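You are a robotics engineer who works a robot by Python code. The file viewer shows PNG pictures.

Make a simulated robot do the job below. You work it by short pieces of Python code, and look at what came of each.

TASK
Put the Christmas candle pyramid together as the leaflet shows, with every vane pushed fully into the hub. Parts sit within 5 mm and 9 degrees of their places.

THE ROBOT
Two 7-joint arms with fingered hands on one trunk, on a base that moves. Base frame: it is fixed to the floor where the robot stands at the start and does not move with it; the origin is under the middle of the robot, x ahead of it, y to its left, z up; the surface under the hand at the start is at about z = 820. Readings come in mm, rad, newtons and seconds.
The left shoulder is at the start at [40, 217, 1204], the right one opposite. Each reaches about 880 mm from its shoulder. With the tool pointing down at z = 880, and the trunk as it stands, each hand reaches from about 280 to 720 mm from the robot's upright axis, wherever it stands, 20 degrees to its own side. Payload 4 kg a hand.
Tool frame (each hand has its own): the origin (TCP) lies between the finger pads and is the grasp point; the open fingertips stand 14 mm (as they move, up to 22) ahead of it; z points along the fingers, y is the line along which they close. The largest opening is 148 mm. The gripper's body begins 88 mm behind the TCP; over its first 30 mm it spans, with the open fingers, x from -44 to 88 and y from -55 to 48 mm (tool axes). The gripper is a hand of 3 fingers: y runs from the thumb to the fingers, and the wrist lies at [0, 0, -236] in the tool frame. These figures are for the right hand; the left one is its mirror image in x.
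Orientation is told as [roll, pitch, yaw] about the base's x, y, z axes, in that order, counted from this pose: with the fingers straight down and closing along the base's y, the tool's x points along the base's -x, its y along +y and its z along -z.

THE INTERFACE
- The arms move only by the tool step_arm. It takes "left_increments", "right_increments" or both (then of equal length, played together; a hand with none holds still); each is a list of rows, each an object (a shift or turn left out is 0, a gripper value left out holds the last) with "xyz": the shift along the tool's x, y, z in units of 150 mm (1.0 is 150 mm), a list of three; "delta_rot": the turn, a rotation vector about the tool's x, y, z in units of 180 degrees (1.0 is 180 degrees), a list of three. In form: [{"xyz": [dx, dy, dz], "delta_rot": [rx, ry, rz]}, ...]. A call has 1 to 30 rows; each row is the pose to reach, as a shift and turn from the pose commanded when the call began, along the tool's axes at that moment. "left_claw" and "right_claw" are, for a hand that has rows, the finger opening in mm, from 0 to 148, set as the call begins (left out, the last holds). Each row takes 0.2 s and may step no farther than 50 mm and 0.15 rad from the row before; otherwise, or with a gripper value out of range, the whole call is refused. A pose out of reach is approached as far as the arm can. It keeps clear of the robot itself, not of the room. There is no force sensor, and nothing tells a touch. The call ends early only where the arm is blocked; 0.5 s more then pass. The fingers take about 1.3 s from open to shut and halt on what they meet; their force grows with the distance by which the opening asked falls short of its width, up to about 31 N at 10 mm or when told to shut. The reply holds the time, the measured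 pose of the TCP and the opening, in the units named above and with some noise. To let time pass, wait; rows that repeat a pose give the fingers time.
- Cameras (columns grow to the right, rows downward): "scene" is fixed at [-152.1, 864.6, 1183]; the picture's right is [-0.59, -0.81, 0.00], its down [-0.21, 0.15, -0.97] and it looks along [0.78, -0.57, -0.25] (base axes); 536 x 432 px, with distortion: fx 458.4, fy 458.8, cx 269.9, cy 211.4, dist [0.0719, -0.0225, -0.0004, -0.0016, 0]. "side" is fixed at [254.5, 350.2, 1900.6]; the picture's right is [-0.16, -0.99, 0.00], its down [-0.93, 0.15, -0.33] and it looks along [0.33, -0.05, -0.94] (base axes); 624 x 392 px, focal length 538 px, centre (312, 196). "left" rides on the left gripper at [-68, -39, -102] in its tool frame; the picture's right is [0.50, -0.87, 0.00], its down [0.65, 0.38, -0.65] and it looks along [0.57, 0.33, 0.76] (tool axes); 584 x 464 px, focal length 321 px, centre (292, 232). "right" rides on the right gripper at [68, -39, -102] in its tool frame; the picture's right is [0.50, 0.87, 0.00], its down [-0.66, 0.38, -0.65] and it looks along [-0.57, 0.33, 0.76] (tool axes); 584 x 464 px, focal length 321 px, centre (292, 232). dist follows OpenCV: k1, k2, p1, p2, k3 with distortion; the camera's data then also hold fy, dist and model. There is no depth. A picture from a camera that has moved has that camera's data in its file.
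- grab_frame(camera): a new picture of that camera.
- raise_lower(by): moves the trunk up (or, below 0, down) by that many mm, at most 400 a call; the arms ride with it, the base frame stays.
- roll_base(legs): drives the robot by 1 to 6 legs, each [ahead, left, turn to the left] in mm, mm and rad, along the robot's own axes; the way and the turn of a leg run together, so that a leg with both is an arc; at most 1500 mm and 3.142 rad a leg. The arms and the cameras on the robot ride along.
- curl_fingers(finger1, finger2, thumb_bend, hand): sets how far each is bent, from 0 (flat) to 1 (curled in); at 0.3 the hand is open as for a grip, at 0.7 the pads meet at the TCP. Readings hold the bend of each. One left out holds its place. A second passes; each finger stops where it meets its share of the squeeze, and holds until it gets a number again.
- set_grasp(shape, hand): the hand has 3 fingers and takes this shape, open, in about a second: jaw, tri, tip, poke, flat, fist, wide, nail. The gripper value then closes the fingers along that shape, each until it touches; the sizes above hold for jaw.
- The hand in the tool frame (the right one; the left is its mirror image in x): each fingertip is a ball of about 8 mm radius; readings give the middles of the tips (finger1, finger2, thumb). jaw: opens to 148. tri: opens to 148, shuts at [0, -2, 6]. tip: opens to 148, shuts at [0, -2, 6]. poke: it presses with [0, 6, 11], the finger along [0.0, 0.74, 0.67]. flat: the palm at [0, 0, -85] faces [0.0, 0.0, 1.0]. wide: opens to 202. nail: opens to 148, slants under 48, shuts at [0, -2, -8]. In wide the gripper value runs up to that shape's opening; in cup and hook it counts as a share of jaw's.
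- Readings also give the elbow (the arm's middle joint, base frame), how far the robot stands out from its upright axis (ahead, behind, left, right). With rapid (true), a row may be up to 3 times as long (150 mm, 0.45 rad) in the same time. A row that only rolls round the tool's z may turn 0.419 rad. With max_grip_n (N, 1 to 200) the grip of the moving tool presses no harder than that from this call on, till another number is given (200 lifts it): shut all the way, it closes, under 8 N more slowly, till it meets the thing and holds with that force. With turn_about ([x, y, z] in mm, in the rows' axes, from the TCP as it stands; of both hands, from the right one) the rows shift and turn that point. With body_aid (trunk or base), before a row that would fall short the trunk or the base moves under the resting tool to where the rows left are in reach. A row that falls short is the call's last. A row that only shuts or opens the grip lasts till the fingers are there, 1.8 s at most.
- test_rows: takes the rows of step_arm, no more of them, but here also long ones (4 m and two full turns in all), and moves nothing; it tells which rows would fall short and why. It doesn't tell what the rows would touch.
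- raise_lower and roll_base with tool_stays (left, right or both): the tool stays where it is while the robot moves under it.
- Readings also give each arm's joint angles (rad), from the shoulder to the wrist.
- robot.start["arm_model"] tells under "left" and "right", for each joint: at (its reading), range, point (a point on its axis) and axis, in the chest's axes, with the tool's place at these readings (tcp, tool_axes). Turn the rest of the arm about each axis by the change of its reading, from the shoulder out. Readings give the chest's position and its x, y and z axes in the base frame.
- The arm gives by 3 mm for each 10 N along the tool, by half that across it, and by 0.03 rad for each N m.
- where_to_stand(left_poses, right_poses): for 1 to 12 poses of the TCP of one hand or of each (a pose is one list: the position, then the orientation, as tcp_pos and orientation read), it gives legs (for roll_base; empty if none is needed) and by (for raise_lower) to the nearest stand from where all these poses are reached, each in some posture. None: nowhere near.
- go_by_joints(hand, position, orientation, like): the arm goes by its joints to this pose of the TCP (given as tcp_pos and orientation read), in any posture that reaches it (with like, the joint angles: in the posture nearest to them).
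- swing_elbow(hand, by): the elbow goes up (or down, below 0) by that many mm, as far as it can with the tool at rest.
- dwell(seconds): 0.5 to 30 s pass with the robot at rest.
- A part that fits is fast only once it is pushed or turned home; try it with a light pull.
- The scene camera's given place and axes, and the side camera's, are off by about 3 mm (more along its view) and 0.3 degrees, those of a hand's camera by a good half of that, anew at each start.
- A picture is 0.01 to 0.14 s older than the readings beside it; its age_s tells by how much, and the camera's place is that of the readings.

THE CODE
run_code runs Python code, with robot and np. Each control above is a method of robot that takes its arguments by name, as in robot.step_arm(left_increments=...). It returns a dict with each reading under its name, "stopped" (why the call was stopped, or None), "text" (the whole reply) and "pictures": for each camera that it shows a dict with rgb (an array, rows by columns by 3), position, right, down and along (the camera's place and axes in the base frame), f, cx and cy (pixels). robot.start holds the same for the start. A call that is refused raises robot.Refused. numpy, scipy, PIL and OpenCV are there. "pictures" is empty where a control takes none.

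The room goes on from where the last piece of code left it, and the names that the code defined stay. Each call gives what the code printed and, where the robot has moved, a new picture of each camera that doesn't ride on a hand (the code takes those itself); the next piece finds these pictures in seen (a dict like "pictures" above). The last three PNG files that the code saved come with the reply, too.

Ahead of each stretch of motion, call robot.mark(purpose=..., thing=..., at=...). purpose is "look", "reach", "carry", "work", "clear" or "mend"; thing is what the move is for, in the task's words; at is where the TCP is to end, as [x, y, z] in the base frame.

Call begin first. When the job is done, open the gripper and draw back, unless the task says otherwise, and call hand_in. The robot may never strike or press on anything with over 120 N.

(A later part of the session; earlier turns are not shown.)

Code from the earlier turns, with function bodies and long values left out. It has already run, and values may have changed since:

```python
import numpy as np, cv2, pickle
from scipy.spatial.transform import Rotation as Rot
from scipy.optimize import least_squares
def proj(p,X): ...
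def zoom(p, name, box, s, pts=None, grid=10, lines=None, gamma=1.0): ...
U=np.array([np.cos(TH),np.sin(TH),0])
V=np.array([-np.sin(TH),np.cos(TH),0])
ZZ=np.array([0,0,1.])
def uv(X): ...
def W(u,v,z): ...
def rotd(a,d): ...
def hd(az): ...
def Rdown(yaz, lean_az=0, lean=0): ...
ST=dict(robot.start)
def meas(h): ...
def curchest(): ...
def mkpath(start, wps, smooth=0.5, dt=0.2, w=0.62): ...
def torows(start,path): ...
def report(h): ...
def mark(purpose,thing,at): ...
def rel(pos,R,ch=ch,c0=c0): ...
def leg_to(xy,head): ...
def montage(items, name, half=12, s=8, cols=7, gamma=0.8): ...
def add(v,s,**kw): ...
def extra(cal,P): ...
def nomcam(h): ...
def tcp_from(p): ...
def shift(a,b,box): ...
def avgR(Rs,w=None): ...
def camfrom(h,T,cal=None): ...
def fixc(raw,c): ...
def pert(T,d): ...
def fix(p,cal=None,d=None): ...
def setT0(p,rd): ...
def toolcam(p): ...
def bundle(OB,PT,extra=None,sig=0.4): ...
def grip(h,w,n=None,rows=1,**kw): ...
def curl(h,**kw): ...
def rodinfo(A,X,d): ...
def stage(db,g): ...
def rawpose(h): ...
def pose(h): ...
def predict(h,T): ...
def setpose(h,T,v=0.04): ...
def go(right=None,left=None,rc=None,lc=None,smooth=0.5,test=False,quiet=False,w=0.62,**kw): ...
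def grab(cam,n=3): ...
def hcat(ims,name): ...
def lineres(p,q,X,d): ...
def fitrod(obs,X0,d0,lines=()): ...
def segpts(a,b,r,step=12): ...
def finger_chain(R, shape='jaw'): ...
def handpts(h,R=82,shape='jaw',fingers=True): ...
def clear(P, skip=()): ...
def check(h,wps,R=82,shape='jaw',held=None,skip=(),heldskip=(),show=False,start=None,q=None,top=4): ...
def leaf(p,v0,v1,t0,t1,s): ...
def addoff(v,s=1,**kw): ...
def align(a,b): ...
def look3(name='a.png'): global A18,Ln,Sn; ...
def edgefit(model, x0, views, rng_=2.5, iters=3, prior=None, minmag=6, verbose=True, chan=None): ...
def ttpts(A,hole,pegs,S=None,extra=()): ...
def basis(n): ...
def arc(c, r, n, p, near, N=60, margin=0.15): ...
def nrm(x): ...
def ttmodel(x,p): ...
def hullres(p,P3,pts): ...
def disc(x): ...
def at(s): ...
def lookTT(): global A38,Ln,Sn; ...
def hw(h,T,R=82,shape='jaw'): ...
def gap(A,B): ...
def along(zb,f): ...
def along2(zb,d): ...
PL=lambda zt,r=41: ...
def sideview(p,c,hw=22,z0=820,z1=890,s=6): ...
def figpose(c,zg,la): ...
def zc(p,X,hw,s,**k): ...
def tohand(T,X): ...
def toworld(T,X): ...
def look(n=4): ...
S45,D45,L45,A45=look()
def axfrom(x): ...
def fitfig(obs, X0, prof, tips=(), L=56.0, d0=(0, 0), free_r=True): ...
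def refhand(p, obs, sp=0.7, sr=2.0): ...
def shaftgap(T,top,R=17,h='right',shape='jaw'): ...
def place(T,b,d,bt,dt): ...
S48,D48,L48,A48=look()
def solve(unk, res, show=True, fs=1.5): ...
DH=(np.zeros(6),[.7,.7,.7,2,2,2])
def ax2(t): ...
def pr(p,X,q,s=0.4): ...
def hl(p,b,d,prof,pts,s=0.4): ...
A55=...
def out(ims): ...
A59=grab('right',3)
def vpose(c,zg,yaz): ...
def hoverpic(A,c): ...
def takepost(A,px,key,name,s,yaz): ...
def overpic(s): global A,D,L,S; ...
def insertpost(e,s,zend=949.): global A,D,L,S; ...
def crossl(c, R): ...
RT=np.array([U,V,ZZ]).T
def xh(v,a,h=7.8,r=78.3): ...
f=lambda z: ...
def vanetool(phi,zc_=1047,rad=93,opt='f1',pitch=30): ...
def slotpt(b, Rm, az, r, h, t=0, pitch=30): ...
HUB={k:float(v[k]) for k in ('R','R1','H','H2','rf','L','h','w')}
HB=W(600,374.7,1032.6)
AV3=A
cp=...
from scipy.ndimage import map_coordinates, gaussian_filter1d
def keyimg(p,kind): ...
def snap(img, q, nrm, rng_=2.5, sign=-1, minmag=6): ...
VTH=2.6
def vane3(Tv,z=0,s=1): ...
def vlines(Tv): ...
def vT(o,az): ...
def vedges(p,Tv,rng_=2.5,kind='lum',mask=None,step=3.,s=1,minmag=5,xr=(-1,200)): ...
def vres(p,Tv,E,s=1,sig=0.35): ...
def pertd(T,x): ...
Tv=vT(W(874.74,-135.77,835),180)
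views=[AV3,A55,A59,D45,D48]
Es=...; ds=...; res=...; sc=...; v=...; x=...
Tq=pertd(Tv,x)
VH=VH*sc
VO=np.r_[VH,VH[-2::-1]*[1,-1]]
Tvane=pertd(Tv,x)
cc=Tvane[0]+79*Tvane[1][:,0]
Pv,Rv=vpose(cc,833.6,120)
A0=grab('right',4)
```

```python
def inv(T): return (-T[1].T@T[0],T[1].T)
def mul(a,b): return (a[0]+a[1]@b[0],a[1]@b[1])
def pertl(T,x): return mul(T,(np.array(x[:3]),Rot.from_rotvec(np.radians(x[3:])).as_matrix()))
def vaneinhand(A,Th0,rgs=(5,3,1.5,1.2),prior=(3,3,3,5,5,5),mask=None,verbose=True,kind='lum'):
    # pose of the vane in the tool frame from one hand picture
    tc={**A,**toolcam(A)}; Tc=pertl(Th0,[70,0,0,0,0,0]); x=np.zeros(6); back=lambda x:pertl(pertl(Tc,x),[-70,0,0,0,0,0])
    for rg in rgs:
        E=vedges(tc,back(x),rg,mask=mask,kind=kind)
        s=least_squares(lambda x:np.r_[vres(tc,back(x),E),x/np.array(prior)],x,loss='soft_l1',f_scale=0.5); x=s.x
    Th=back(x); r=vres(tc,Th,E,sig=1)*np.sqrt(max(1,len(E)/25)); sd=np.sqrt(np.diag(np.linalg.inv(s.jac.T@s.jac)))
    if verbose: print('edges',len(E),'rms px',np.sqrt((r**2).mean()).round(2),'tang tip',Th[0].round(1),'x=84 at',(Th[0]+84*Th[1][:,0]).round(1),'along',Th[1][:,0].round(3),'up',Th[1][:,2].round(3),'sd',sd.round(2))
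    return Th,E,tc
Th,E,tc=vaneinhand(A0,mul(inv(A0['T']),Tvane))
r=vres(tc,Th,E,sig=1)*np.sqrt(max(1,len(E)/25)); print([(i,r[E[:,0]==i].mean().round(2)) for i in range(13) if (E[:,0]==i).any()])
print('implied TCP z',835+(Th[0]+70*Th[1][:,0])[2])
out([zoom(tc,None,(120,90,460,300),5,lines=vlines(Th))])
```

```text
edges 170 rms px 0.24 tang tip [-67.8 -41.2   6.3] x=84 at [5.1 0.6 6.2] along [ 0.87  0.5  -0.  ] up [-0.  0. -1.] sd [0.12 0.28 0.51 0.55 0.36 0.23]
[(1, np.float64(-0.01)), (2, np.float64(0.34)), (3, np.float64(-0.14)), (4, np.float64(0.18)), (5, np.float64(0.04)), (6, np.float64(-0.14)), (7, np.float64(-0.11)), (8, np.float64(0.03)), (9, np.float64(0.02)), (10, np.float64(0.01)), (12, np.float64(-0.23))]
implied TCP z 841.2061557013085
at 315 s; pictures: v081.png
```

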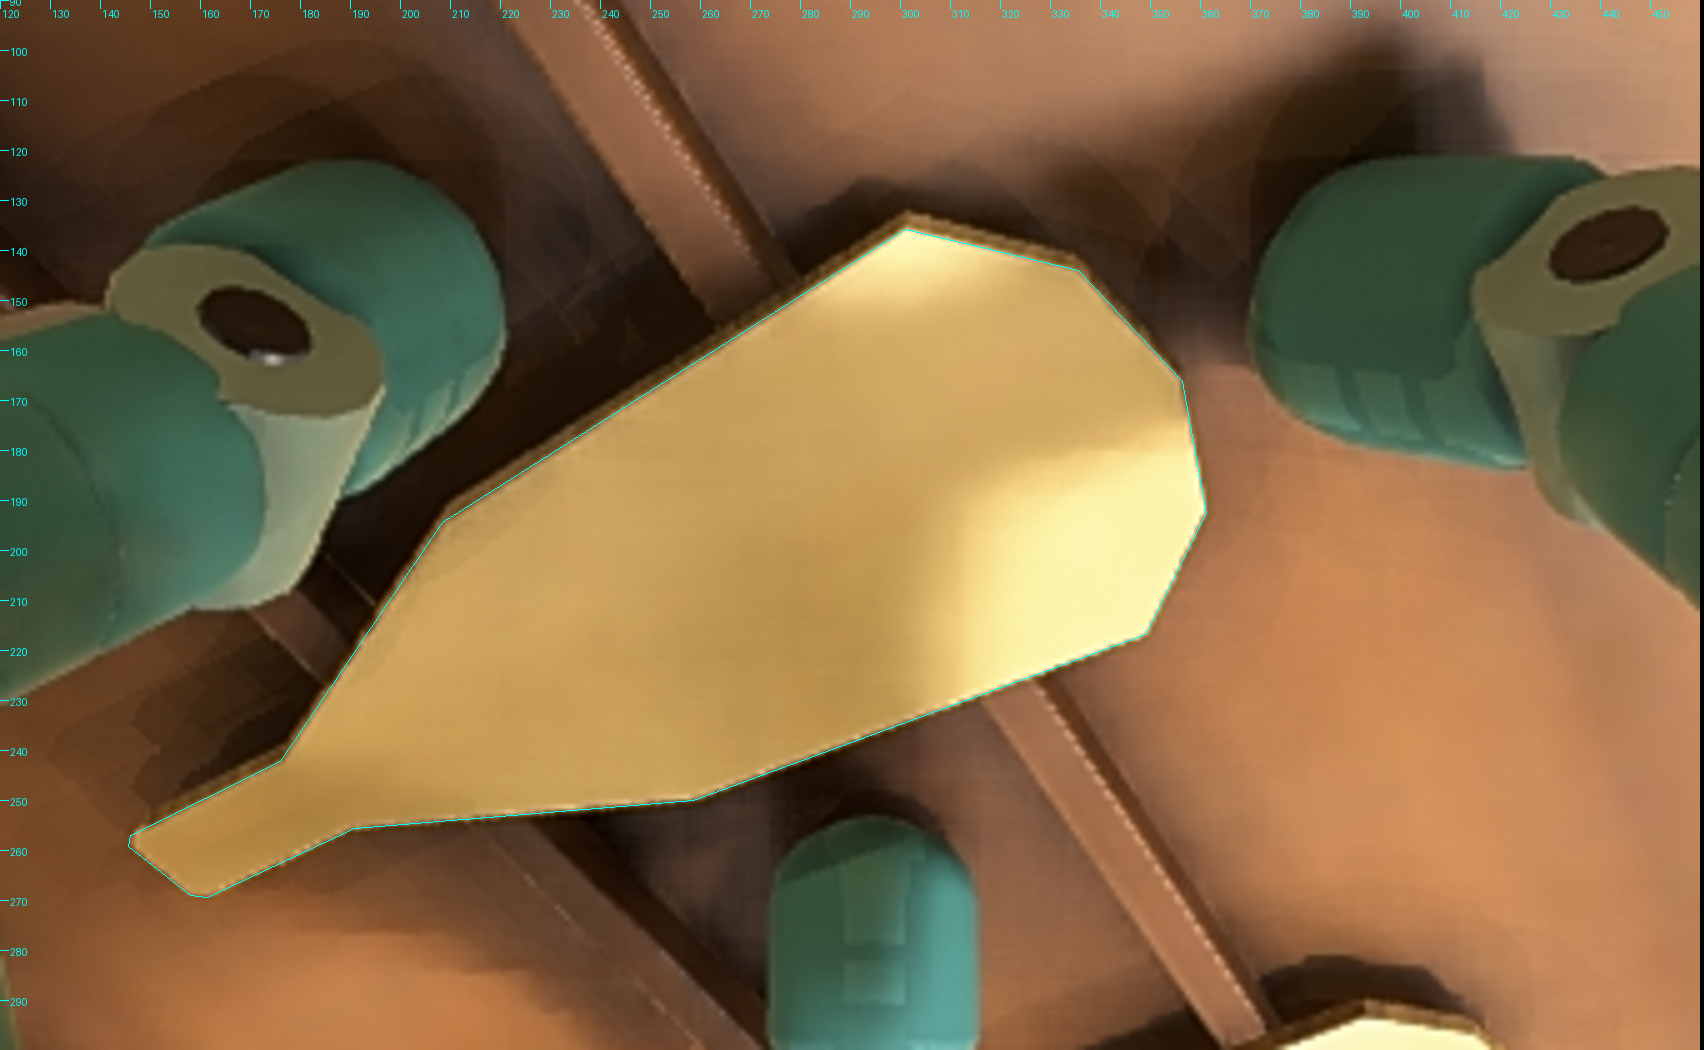

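```python
T=pose('right')
go(right=[(T[0]-2*V-2*ZZ,T[1],10)],smooth=0.2)
A1=grab('right',3); Th1,_,_=vaneinhand(A1,(Th[0]+[-1,1.7,-2],Th[1])); print(ST['right_fingertips'])
grip('right',38,3)
A2=grab('right',3); Th2,E,tc=vaneinhand(A2,(Th1[0]-5*Th1[1][:,0],Th1[1]),rgs=(8,5,3,1.5,1.2))
out([zoom(tc,None,(120,90,460,300),5,lines=vlines(Th2))])
```

```text
right uv [ 795.46 -136.8   839.67] xyz [806.34  35.8  839.67] z [-0.  0. -1.] y [-0.5   0.87  0.  ] w 66.2 q [ 0.59  1.21 -0.88  1.05 -2.12  1.42  1.  ] el [ 540. -201. 1182.] t 315.4
  raw miss [0.02 2.98 3.11] rot deg [0.23 0.01 0.05] rows 3
edges 167 rms px 0.16 tang tip [-68.1 -40.4   6.6] x=84 at [4.7 1.4 6.4] along [ 0.87  0.5  -0.  ] up [-0.  0. -1.] sd [0.11 0.25 0.45 0.5  0.33 0.22]
[[34.5, 20.2, 5.9], [-34.9, 20.8, 5.8], [-0.2, -41.0, 6.0]]
right width 43.1 tips [[24.8, 15.2, 5.3], [-25.5, 14.8, 5.7], [0.5, -29.1, 5.8]] bend [0.59, 0.58, 0.59] t 316.6
edges 121 rms px 0.27 tang tip [-75.6 -37.2   6.7] x=84 at [-0.5  0.3  5.8] along [ 0.9   0.45 -0.01] up [-0.01  0.   -1.  ] sd [0.16 0.32 0.53 0.55 0.31 0.21]
at 317 s; pictures: scene, side, v082.png
```

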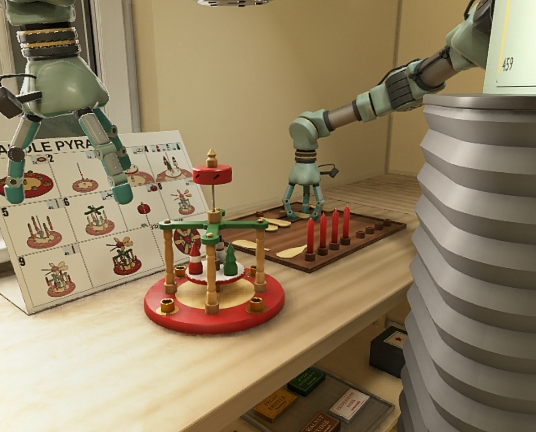

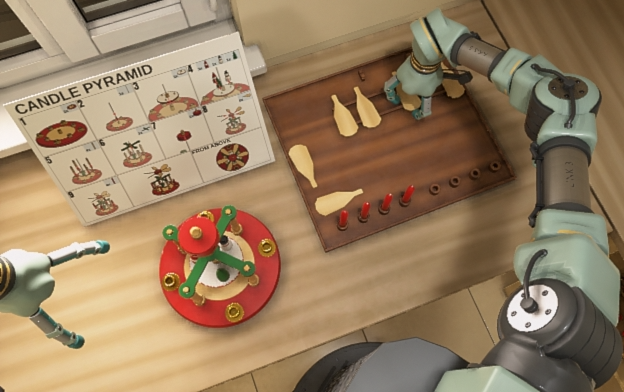

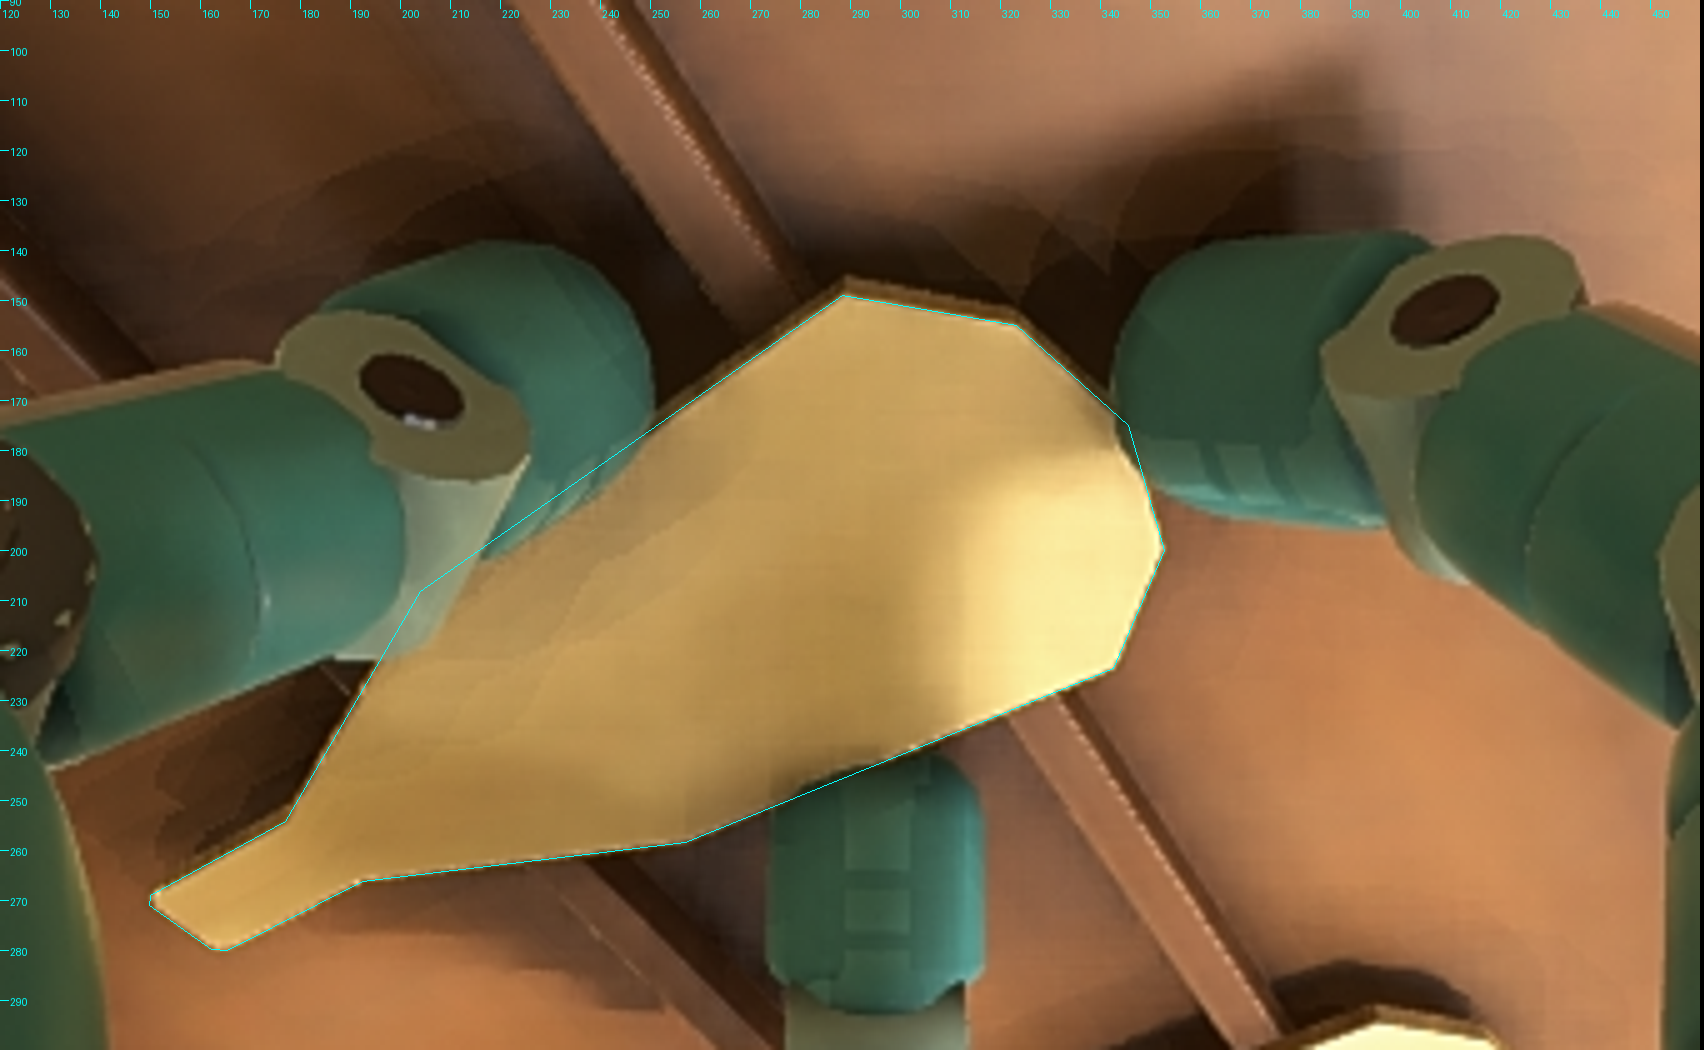

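```python
mark('carry','first vane',HB+12*ZZ+96*hd(330)); T=pose('right')
go(right=[(T[0]+17*ZZ,T[1],30)],smooth=0.3)
A3=grab('right',3); Th3,E,tc=vaneinhand(A3,Th2,rgs=(8,5,3,1.5,1.2)); print(ST['right_fingertips'])
out([zoom(tc,None,(120,90,460,300),5,lines=vlines(Th3))])
```

```text
right uv [ 796.28 -136.96  855.77] xyz [807.18  35.81 855.77] z [ 0.  0. -1.] y [-0.5   0.87 -0.  ] w 41.7 q [ 0.6   1.24 -0.89  1.1  -2.12  1.44  1.02] el [ 541. -206. 1189.] t 318.0
  raw miss [ 0.88 -0.61 -3.22] rot deg [-0.17  0.01  0.09] rows 5
edges 118 rms px 0.27 tang tip [-75.2 -37.1   7. ] x=84 at [ 0.7 -1.4  3.4] along [ 0.9   0.42 -0.04] up [-0.05  0.01 -1.  ] sd [0.17 0.27 0.47 0.5  0.29 0.21]
[[24.8, 15.2, 5.3], [-25.5, 14.8, 5.7], [0.5, -29.1, 5.8]]
at 318 s; pictures: scene, side, v083.png
```

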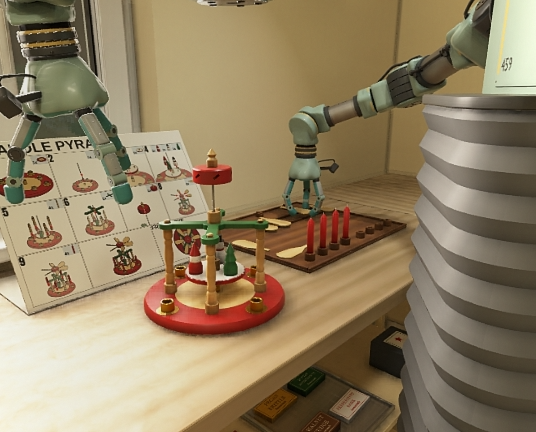

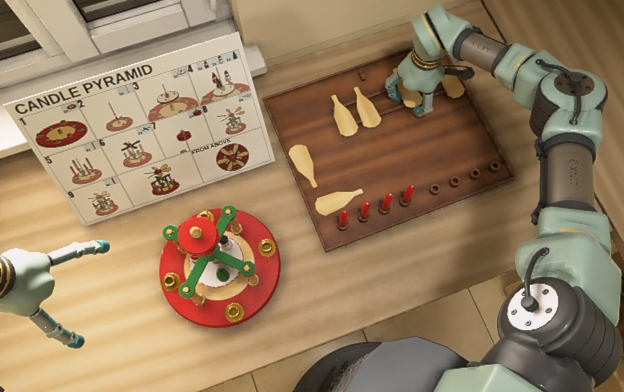

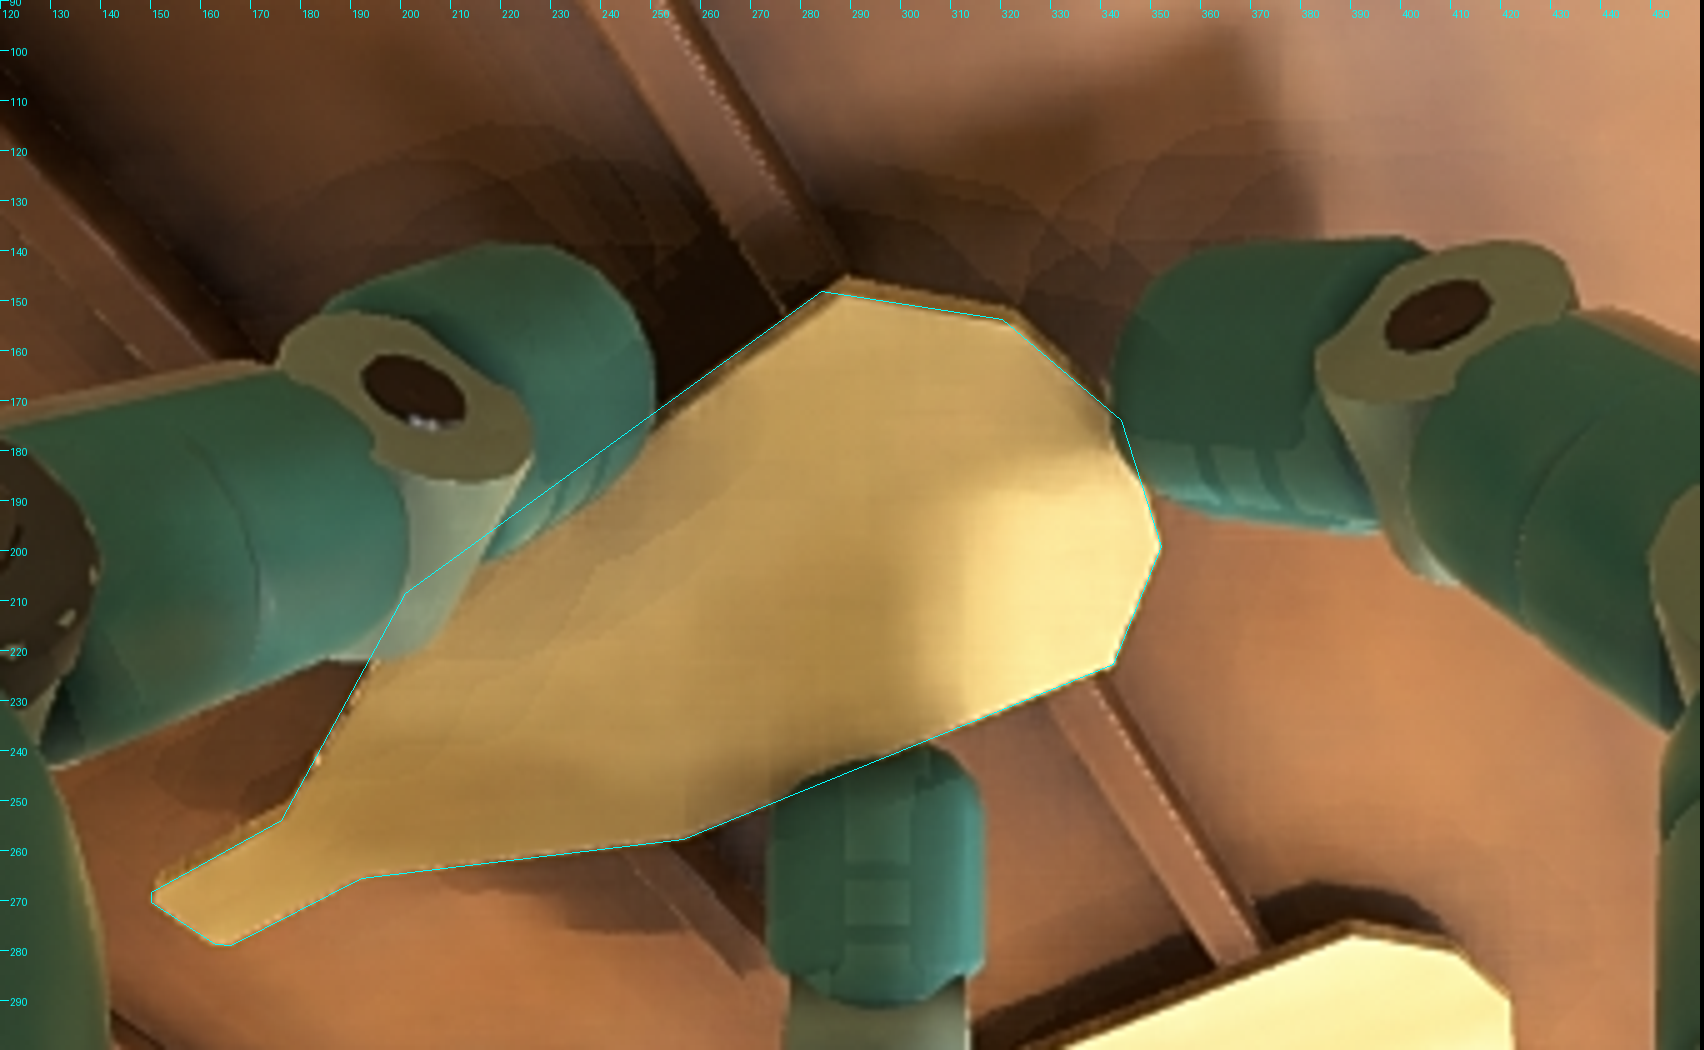

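```python
def profiles(img,q,nrm,t):
    tg=np.c_[-nrm[:,1],nrm[:,0]]; pr_=0
    for s_ in (-1,0,1):
        P=q[:,None]+t[None,:,None]*nrm[:,None]+s_*tg[:,None]; pr_=pr_+map_coordinates(img,[P[...,1]-.5,P[...,0]-.5],order=1,mode='nearest')/3
    return pr_
def vedges(p,Tv,rng_=2.5,kind='lum',mask=None,step=3.,s=1,minmag=4,xr=(-1,200)):
    # rows: edge index, x, y, level (0 top rim, 1 bottom rim)
    X=vane3(Tv,0,s); flip=(p['position']-Tv[0])@Tv[1][:,2]<0
    Q=proj(p,vane3(Tv,-VTH if flip else 0,s)); Qb=proj(p,vane3(Tv,0 if flip else -VTH,s)); l0,l1=(1,0) if flip else (0,1)
    rgb=p['rgb'].astype(float); out_=[]; Hh,Ww=rgb.shape[:2]
    sg=np.sign(np.sum(Q[:,0]*np.roll(Q[:,1],-1)-Q[:,1]*np.roll(Q[:,0],-1))); tt=np.arange(-rng_-2,rng_+8,0.25)
    for i in range(len(X)):
        j=(i+1)%len(X); L_=np.linalg.norm(Q[j]-Q[i])
        if L_<5: continue
        t=np.linspace(2/L_,1-2/L_,max(int(L_/step),2)); q=Q[i]+np.outer(t,Q[j]-Q[i]); qb=Qb[i]+np.outer(t,Qb[j]-Qb[i]); d=(Q[j]-Q[i])/L_; n1=sg*np.array([d[1],-d[0]]); nr=np.tile(n1,(len(q),1))
        xs=VO[i,0]+t*(VO[j,0]-VO[i,0]); w=(qb-q)@n1
        PR=np.stack([profiles(rgb[...,c],q,nr,tt) for c in range(3)],-1); G=np.linalg.norm(gaussian_filter1d(PR,1.6,axis=1,order=1)*4,axis=2)/1.7
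        for k in range(len(q)):
            if not(3<q[k,0]<Ww-3 and 3<q[k,1]<Hh-3 and xr[0]<xs[k]<xr[1]) or (mask is not None and not mask(q[k])): continue
            g=G[k]; win=np.abs(tt)<=rng_; two=w[k]>1.8
            sc_=np.sqrt(g)+np.sqrt(np.interp(tt+w[k],tt,g)) if two else g.copy(); m=np.where(win,sc_,-1).argmax()
            ci=PR[k,max(m-8,0)]; co=PR[k,min(m+10+int(4*max(w[k],0)),len(tt)-1)]
            if not(ci[0]>=ci[1]-4 and ci[1]>ci[2] and ci[1]>0.6*ci[0]) or (co[1]>co[0]+2): continue
            if (not two) and w[k]>0.5: continue
            for lev,m0 in ([(l0,m),(l1,m+int(round(4*w[k])))] if two else [(l0,m)]):
                lo,hi=max(m0-3,1),min(m0+4,len(tt)-1); mm=lo+g[lo:hi].argmax(); a,b,c=g[mm-1:mm+2]
                if b<minmag or b<a or b<c: continue
                o=tt[mm]+0.125*(a-c)/(a-2*b+c-1e-9); out_.append((i,*(q[k]+o*n1),lev))
    return np.array(out_).reshape(-1,4)
def vres(p,Tv,E,s=1,sig=0.35,th=None):
    if len(E)==0: return np.zeros(0)
    QQ=np.array([proj(p,vane3(Tv,0,s)),proj(p,vane3(Tv,-(th or VTH),s))]); i=E[:,0].astype(int); l=E[:,3].astype(int); a=QQ[l,i]; d=QQ[l,(i+1)%len(VO)]-a; d/=np.linalg.norm(d,axis=1)[:,None]
    return ((E[:,1]-a[:,0])*d[:,1]-(E[:,2]-a[:,1])*d[:,0])/sig/np.sqrt(max(1,len(E)/25))
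for p,T0 in ((A0,Th),(A1,Th1),(A2,Th2),(A3,Th2),(A3,Th3)):
    Tq,E,tc=vaneinhand(p,T0,rgs=(5,3,1.5,1.2))
    s_=least_squares(lambda x:vres(tc,pertl(Tq,x[:6]),E,th=x[6]),np.r_[np.zeros(6),2.6],loss='soft_l1',f_scale=.3); print('   thickness',s_.x[6].round(2),(E[:,3]==1).sum())
Th3=Tq
def vl2(Tv): return vlines(Tv)+[vane3(Tv,-VTH)]
out([zoom(tc,None,(120,120,380,300),6,lines=vl2(Th3))])
```

```text
edges 201 rms px 0.2 tang tip [-67.8 -41.1   6.4] x=84 at [5.  0.7 6.4] along [ 0.87  0.5  -0.  ] up [-0. -0. -1.] sd [0.13 0.27 0.5  0.57 0.33 0.2 ]
   thickness 2.86 57
edges 200 rms px 0.16 tang tip [-68.1 -40.4   6.6] x=84 at [4.8 1.4 6.3] along [ 0.87  0.5  -0.  ] up [-0.01  0.   -1.  ] sd [0.13 0.27 0.5  0.56 0.33 0.2 ]
   thickness 2.8 57
edges 151 rms px 0.17 tang tip [-75.8 -37.    7. ] x=84 at [-0.6  0.4  6.1] along [ 0.9   0.45 -0.01] up [-0.01 -0.   -1.  ] sd [0.16 0.27 0.48 0.53 0.28 0.18]
   thickness 2.86 41
edges 149 rms px 0.22 tang tip [-75.8 -37.3   7.3] x=84 at [-0.7  0.3  6.3] along [ 0.89  0.45 -0.01] up [-0.02  0.01 -1.  ] sd [0.17 0.28 0.48 0.52 0.28 0.18]
   thickness 2.91 40
edges 149 rms px 0.22 tang tip [-75.7 -37.3   7.3] x=84 at [-0.6  0.3  6.3] along [ 0.89  0.45 -0.01] up [-0.02  0.01 -1.  ] sd [0.19 0.29 0.48 0.53 0.29 0.18]
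   thickness 2.92 40
at 318 s; pictures: v084.png
```

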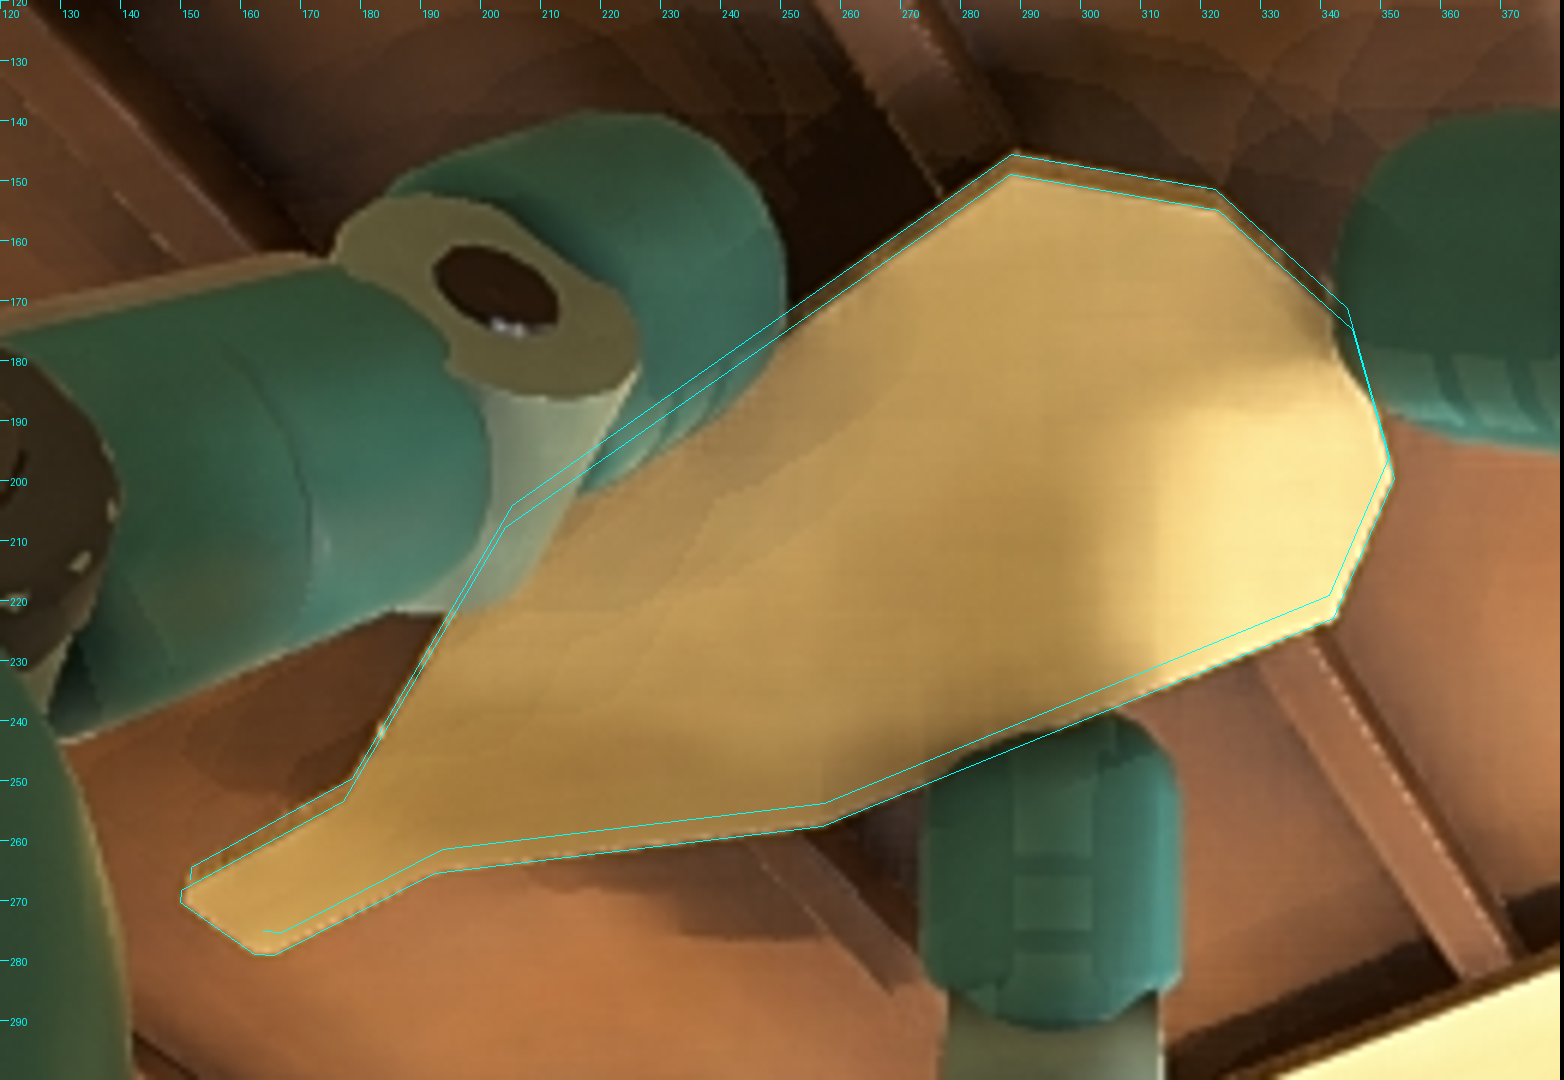

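```python
VTH=2.8
S,D,L,_=look(6)
def hubT(b,tilt,az):
    return (np.array(b,float),align(ZZ,ax2(tilt))@rotd(ZZ,az)@RT)     # origin at the bottom's centre; x toward a slot
def hcirc(Thub,h,r,N=72):
    a=np.linspace(0,2*np.pi,N); return toworld(Thub,np.c_[r*np.cos(a),r*np.sin(a),np.full(N,h)])
SLOT=dict(w=5.5,t=1.8,p=30.,h=12.5)
def slot3(Thub,k,sl=None,n=5):
    sl=sl or SLOT; a=np.radians(60*k); er=np.array([np.cos(a),np.sin(a),0]); et=np.array([-np.sin(a),np.cos(a),0]); p=np.radians(sl['p']); o=[]
    cs=[(-1,-1),(1,-1),(1,1),(-1,1),(-1,-1)]
    for (a0,b0),(a1,b1) in zip(cs[:-1],cs[1:]):
        for f in np.linspace(0,1,n)[:-1]:
            s_,t_=(a0+(a1-a0)*f)*sl['w'],(b0+(b1-b0)*f)*sl['t']; y=s_*np.cos(p)-t_*np.sin(p); z=s_*np.sin(p)+t_*np.cos(p)
            o.append(er*np.sqrt(HUB['R']**2-y*y)+et*y+[0,0,sl['h']+z])
    return toworld(Thub,np.array(o+o[:1]))
def slotc(Thub,k,h=None): a=np.radians(60*k); return toworld(Thub,[HUB['R']*np.cos(a),HUB['R']*np.sin(a),h or SLOT['h']])[0]
def hublines(Thub,p=None):
    o=[hcirc(Thub,0,HUB['R']),hcirc(Thub,HUB['H2'],HUB['R']),hcirc(Thub,HUB['H'],HUB['R1']),hcirc(Thub,HUB['H'],9.1),toworld(Thub,[[0,0,HUB['H']],[0,0,HUB['L']]])]
    for k in range(6):
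        c=slotc(Thub,k)
        if p is None or (c-toworld(Thub,[0,0,SLOT['h']])[0])@(p['position']-c)>0: o.append(slot3(Thub,k))
    return o
def res(v):
    L_=fix(L,None,v['dl']); Thub=hubT(v['b'],v['t'],v['az']); tip=toworld(Thub,[0,0,HUB['L']])[0]
    return [pr(L_,slotc(Thub,3),(165.8,330.6)),pr(L_,slotc(Thub,2),(202,332.3)),pr(L_,slotc(Thub,1),(226.5,345.5),.8),pr(S,slotc(Thub,2),(197.5,176)),pr(S,slotc(Thub,3),(216.5,176.7)),
       pr(L_,tip,(181,393.5)),pr(S,tip,(211.6,148)),pr(D,tip,(195.5,232),1),pr(L_,W(599.2,375.4,981.2),(207.2,268.3),5)]
v=solve({'dl':DH,'b':(HB,2),'t':([0,0],3),'az':(330,None)},res)
Thub=hubT(v['b'],v['t'],v['az']); Lc=fix(L,None,v['dl'])
out([zc(Lc,HB+20*ZZ,48,10,lines=hublines(Thub,L),gamma=.7),zc(S,HB+20*ZZ,26,18,lines=hublines(Thub,S))])
```

```text
res [-0.8  0.7] | [ 0.9 -0.3] | [ 1.9 -0.3] | [-0.6 -0.1] | [0.8 0.2] | [-1.  -0.4] | [ 0.  -0.1] | [-1.  -2.4] | [0.1 2.7]
{'dl': ([-0.41, -0.01, -0.05, 0.07, -0.05, -0.76], [0.68, 0.64, 0.47, 1.8, 1.97, 2.0]), 'b': ([601.19, 373.7, 1033.08], [0.93, 0.65, 0.38]), 't': ([0.0, 0.0], [3.0, 3.0]), 'az': (330.83, 0.83)}
at 318 s; pictures: v085.png
```

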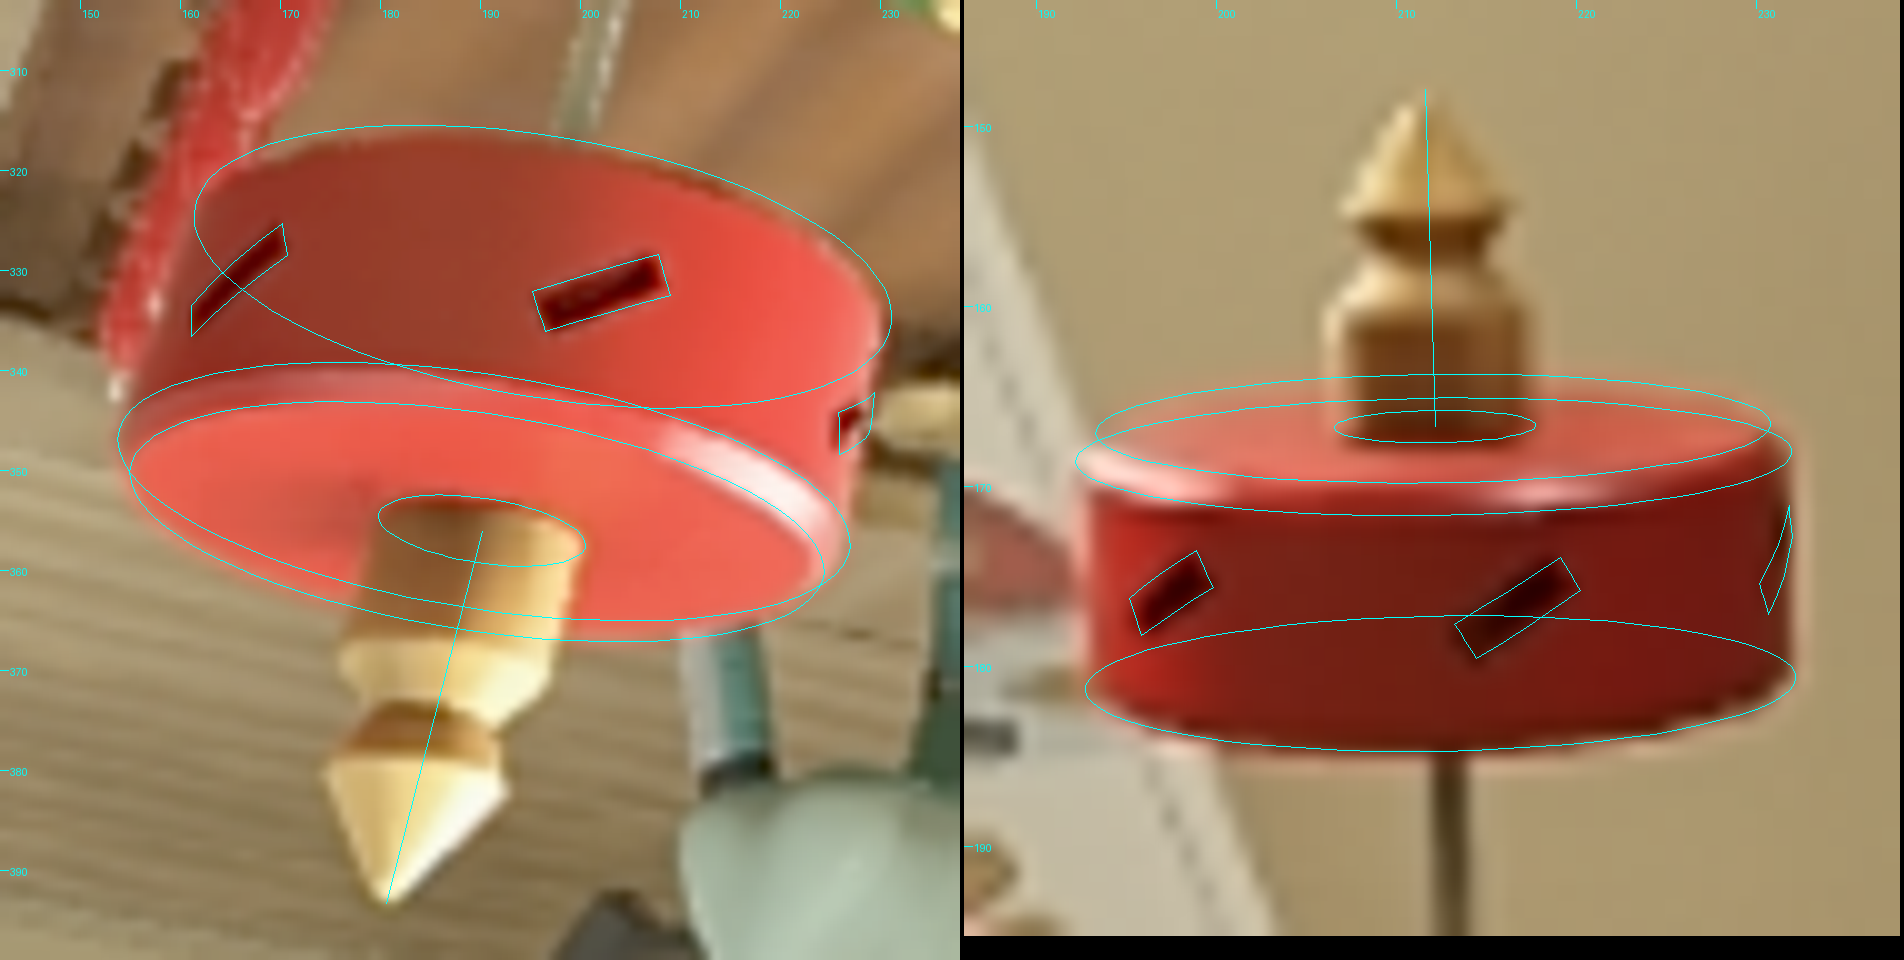

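```python
def hubT(b,tilt,az):
    return (np.array(b,float),Rot.from_rotvec(np.cross(ZZ,tilt[0]/100*U+tilt[1]/100*V)).as_matrix()@rotd(ZZ,az)@RT)
def vtarget(Thub,k,gap):
    a=np.radians(60*k); er=np.array([np.cos(a),np.sin(a),0]); et=np.array([-np.sin(a),np.cos(a),0]); p=np.radians(SLOT['p'])
    ey=et*np.cos(p)+ZZ*np.sin(p); en=np.cross(er,ey)
    return mul(Thub,(er*(HUB['R']+gap)+ZZ*SLOT['h']+en*VTH/2,np.array([er,ey,en]).T))
def handfor(Tv,Th): return mul(Tv,inv(Th))
def heldV(Th): return [(*p_,2) for p_ in np.r_[vane3(Th),(vane3(Th)+np.roll(vane3(Th),1,0))/2]]
Th=Th3; T=pose('right')
T1=handfor(vtarget(Thub,0,8),Th); T2=handfor(vtarget(Thub,0,22),Th); T3=handfor(vtarget(Thub,0,60),Th); print(uv(T1[0]))
wps=[(T[0]+[0,0,70],Rdown(130),150),(W(770,60,1010),Rdown(200,240,14),240),(T3[0]+[0,0,10]+20*hd(240),T3[1],240),(*T2,120),(*T1,25)]
check('right',wps,R=30,held=heldV(Th),top=7,show=True,heldskip=('table',))
if go(right=wps,test=True):
    go(right=wps)
    S,D,L,A=look(6)
    Th,E,tc=vaneinhand(A,Th); Tvn=mul(A['T'],Th)
    out([zoom(A,None,(40,120,380,400),5,lines=vl2(Tvn)+hublines(Thub,A))])
    out([zoom(fix(L,None,v['dl']),None,(140,290,300,410),8,lines=vl2(Tvn)+hublines(Thub,L),gamma=.8),zc(D,HB+40*hd(330),50,6,lines=vl2(Tvn))])
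```

```text
[ 708.61  310.03 1052.56]
0 [ 0.64  1.25 -0.92  1.1  -2.12  1.46  1.  ] 0.0 [ 544. -209. 1194.]
4 [ 0.8   1.37 -1.    1.34 -2.13  1.56  0.8 ] 0.0 [ 539. -229. 1237.]
8 [ 0.9   1.37 -1.05  1.56 -2.16  1.54  0.56] 0.0 [ 543. -227. 1246.]
12 [ 1.04  1.32 -1.11  1.69 -2.16  1.56  0.25] 0.0 [ 557. -210. 1247.]
16 [ 1.16  1.22 -1.19  1.8  -2.21  1.52  0.01] 0.0 [ 578. -180. 1246.]
20 [ 1.28  1.1  -1.29  1.84 -2.25  1.44 -0.25] 0.0 [ 601. -139. 1249.]
24 [ 1.36  0.96 -1.38  1.84 -2.27  1.36 -0.41] 0.0 [ 621.  -88. 1253.]
28 [ 1.4   0.91 -1.46  1.88 -2.31  1.35 -0.29] 0.0 [ 626.  -69. 1257.]
29 [ 1.41  0.91 -1.47  1.88 -2.3   1.34 -0.28] 0.0 [ 626.  -69. 1259.]
clear: [(('held', 'hubm'), 7, 29), (('hand', 'table'), 15, 0), (('held', 'fin'), 31, 29), (('held', 'shaft'), 37, 29), (('hand', 'qA'), 59, 29), (('hand', 'hubm'), 68, 29), (('held', 'qA'), 69, 29)] q [ 1.41  0.91 -1.47  1.88 -2.3   1.34 -0.28] err 0.0
30 rows: ok
right uv [ 708.44  309.49 1048.91] xyz [ 626.24  453.3  1048.91] z [ 0.22  0.43 -0.88] y [ 0.01 -0.9  -0.44] w 42.6 q [ 1.16  0.88 -1.11  1.9  -2.47  1.57 -0.44] el [ 614.  -66. 1211.] t 324.4
  raw miss [-0.18 -0.54 -3.66] rot deg [-0.08  0.1  -0.07] rows 30
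edges 129 rms px 0.47 tang tip [-76.1 -37.1   7.2] x=84 at [-0.8  0.1  6.5] along [ 0.9   0.44 -0.01] up [-0.02  0.02 -1.  ] sd [0.19 0.33 0.55 0.57 0.33 0.25]
at 324 s; pictures: scene, side, v086.png, v087.png
```

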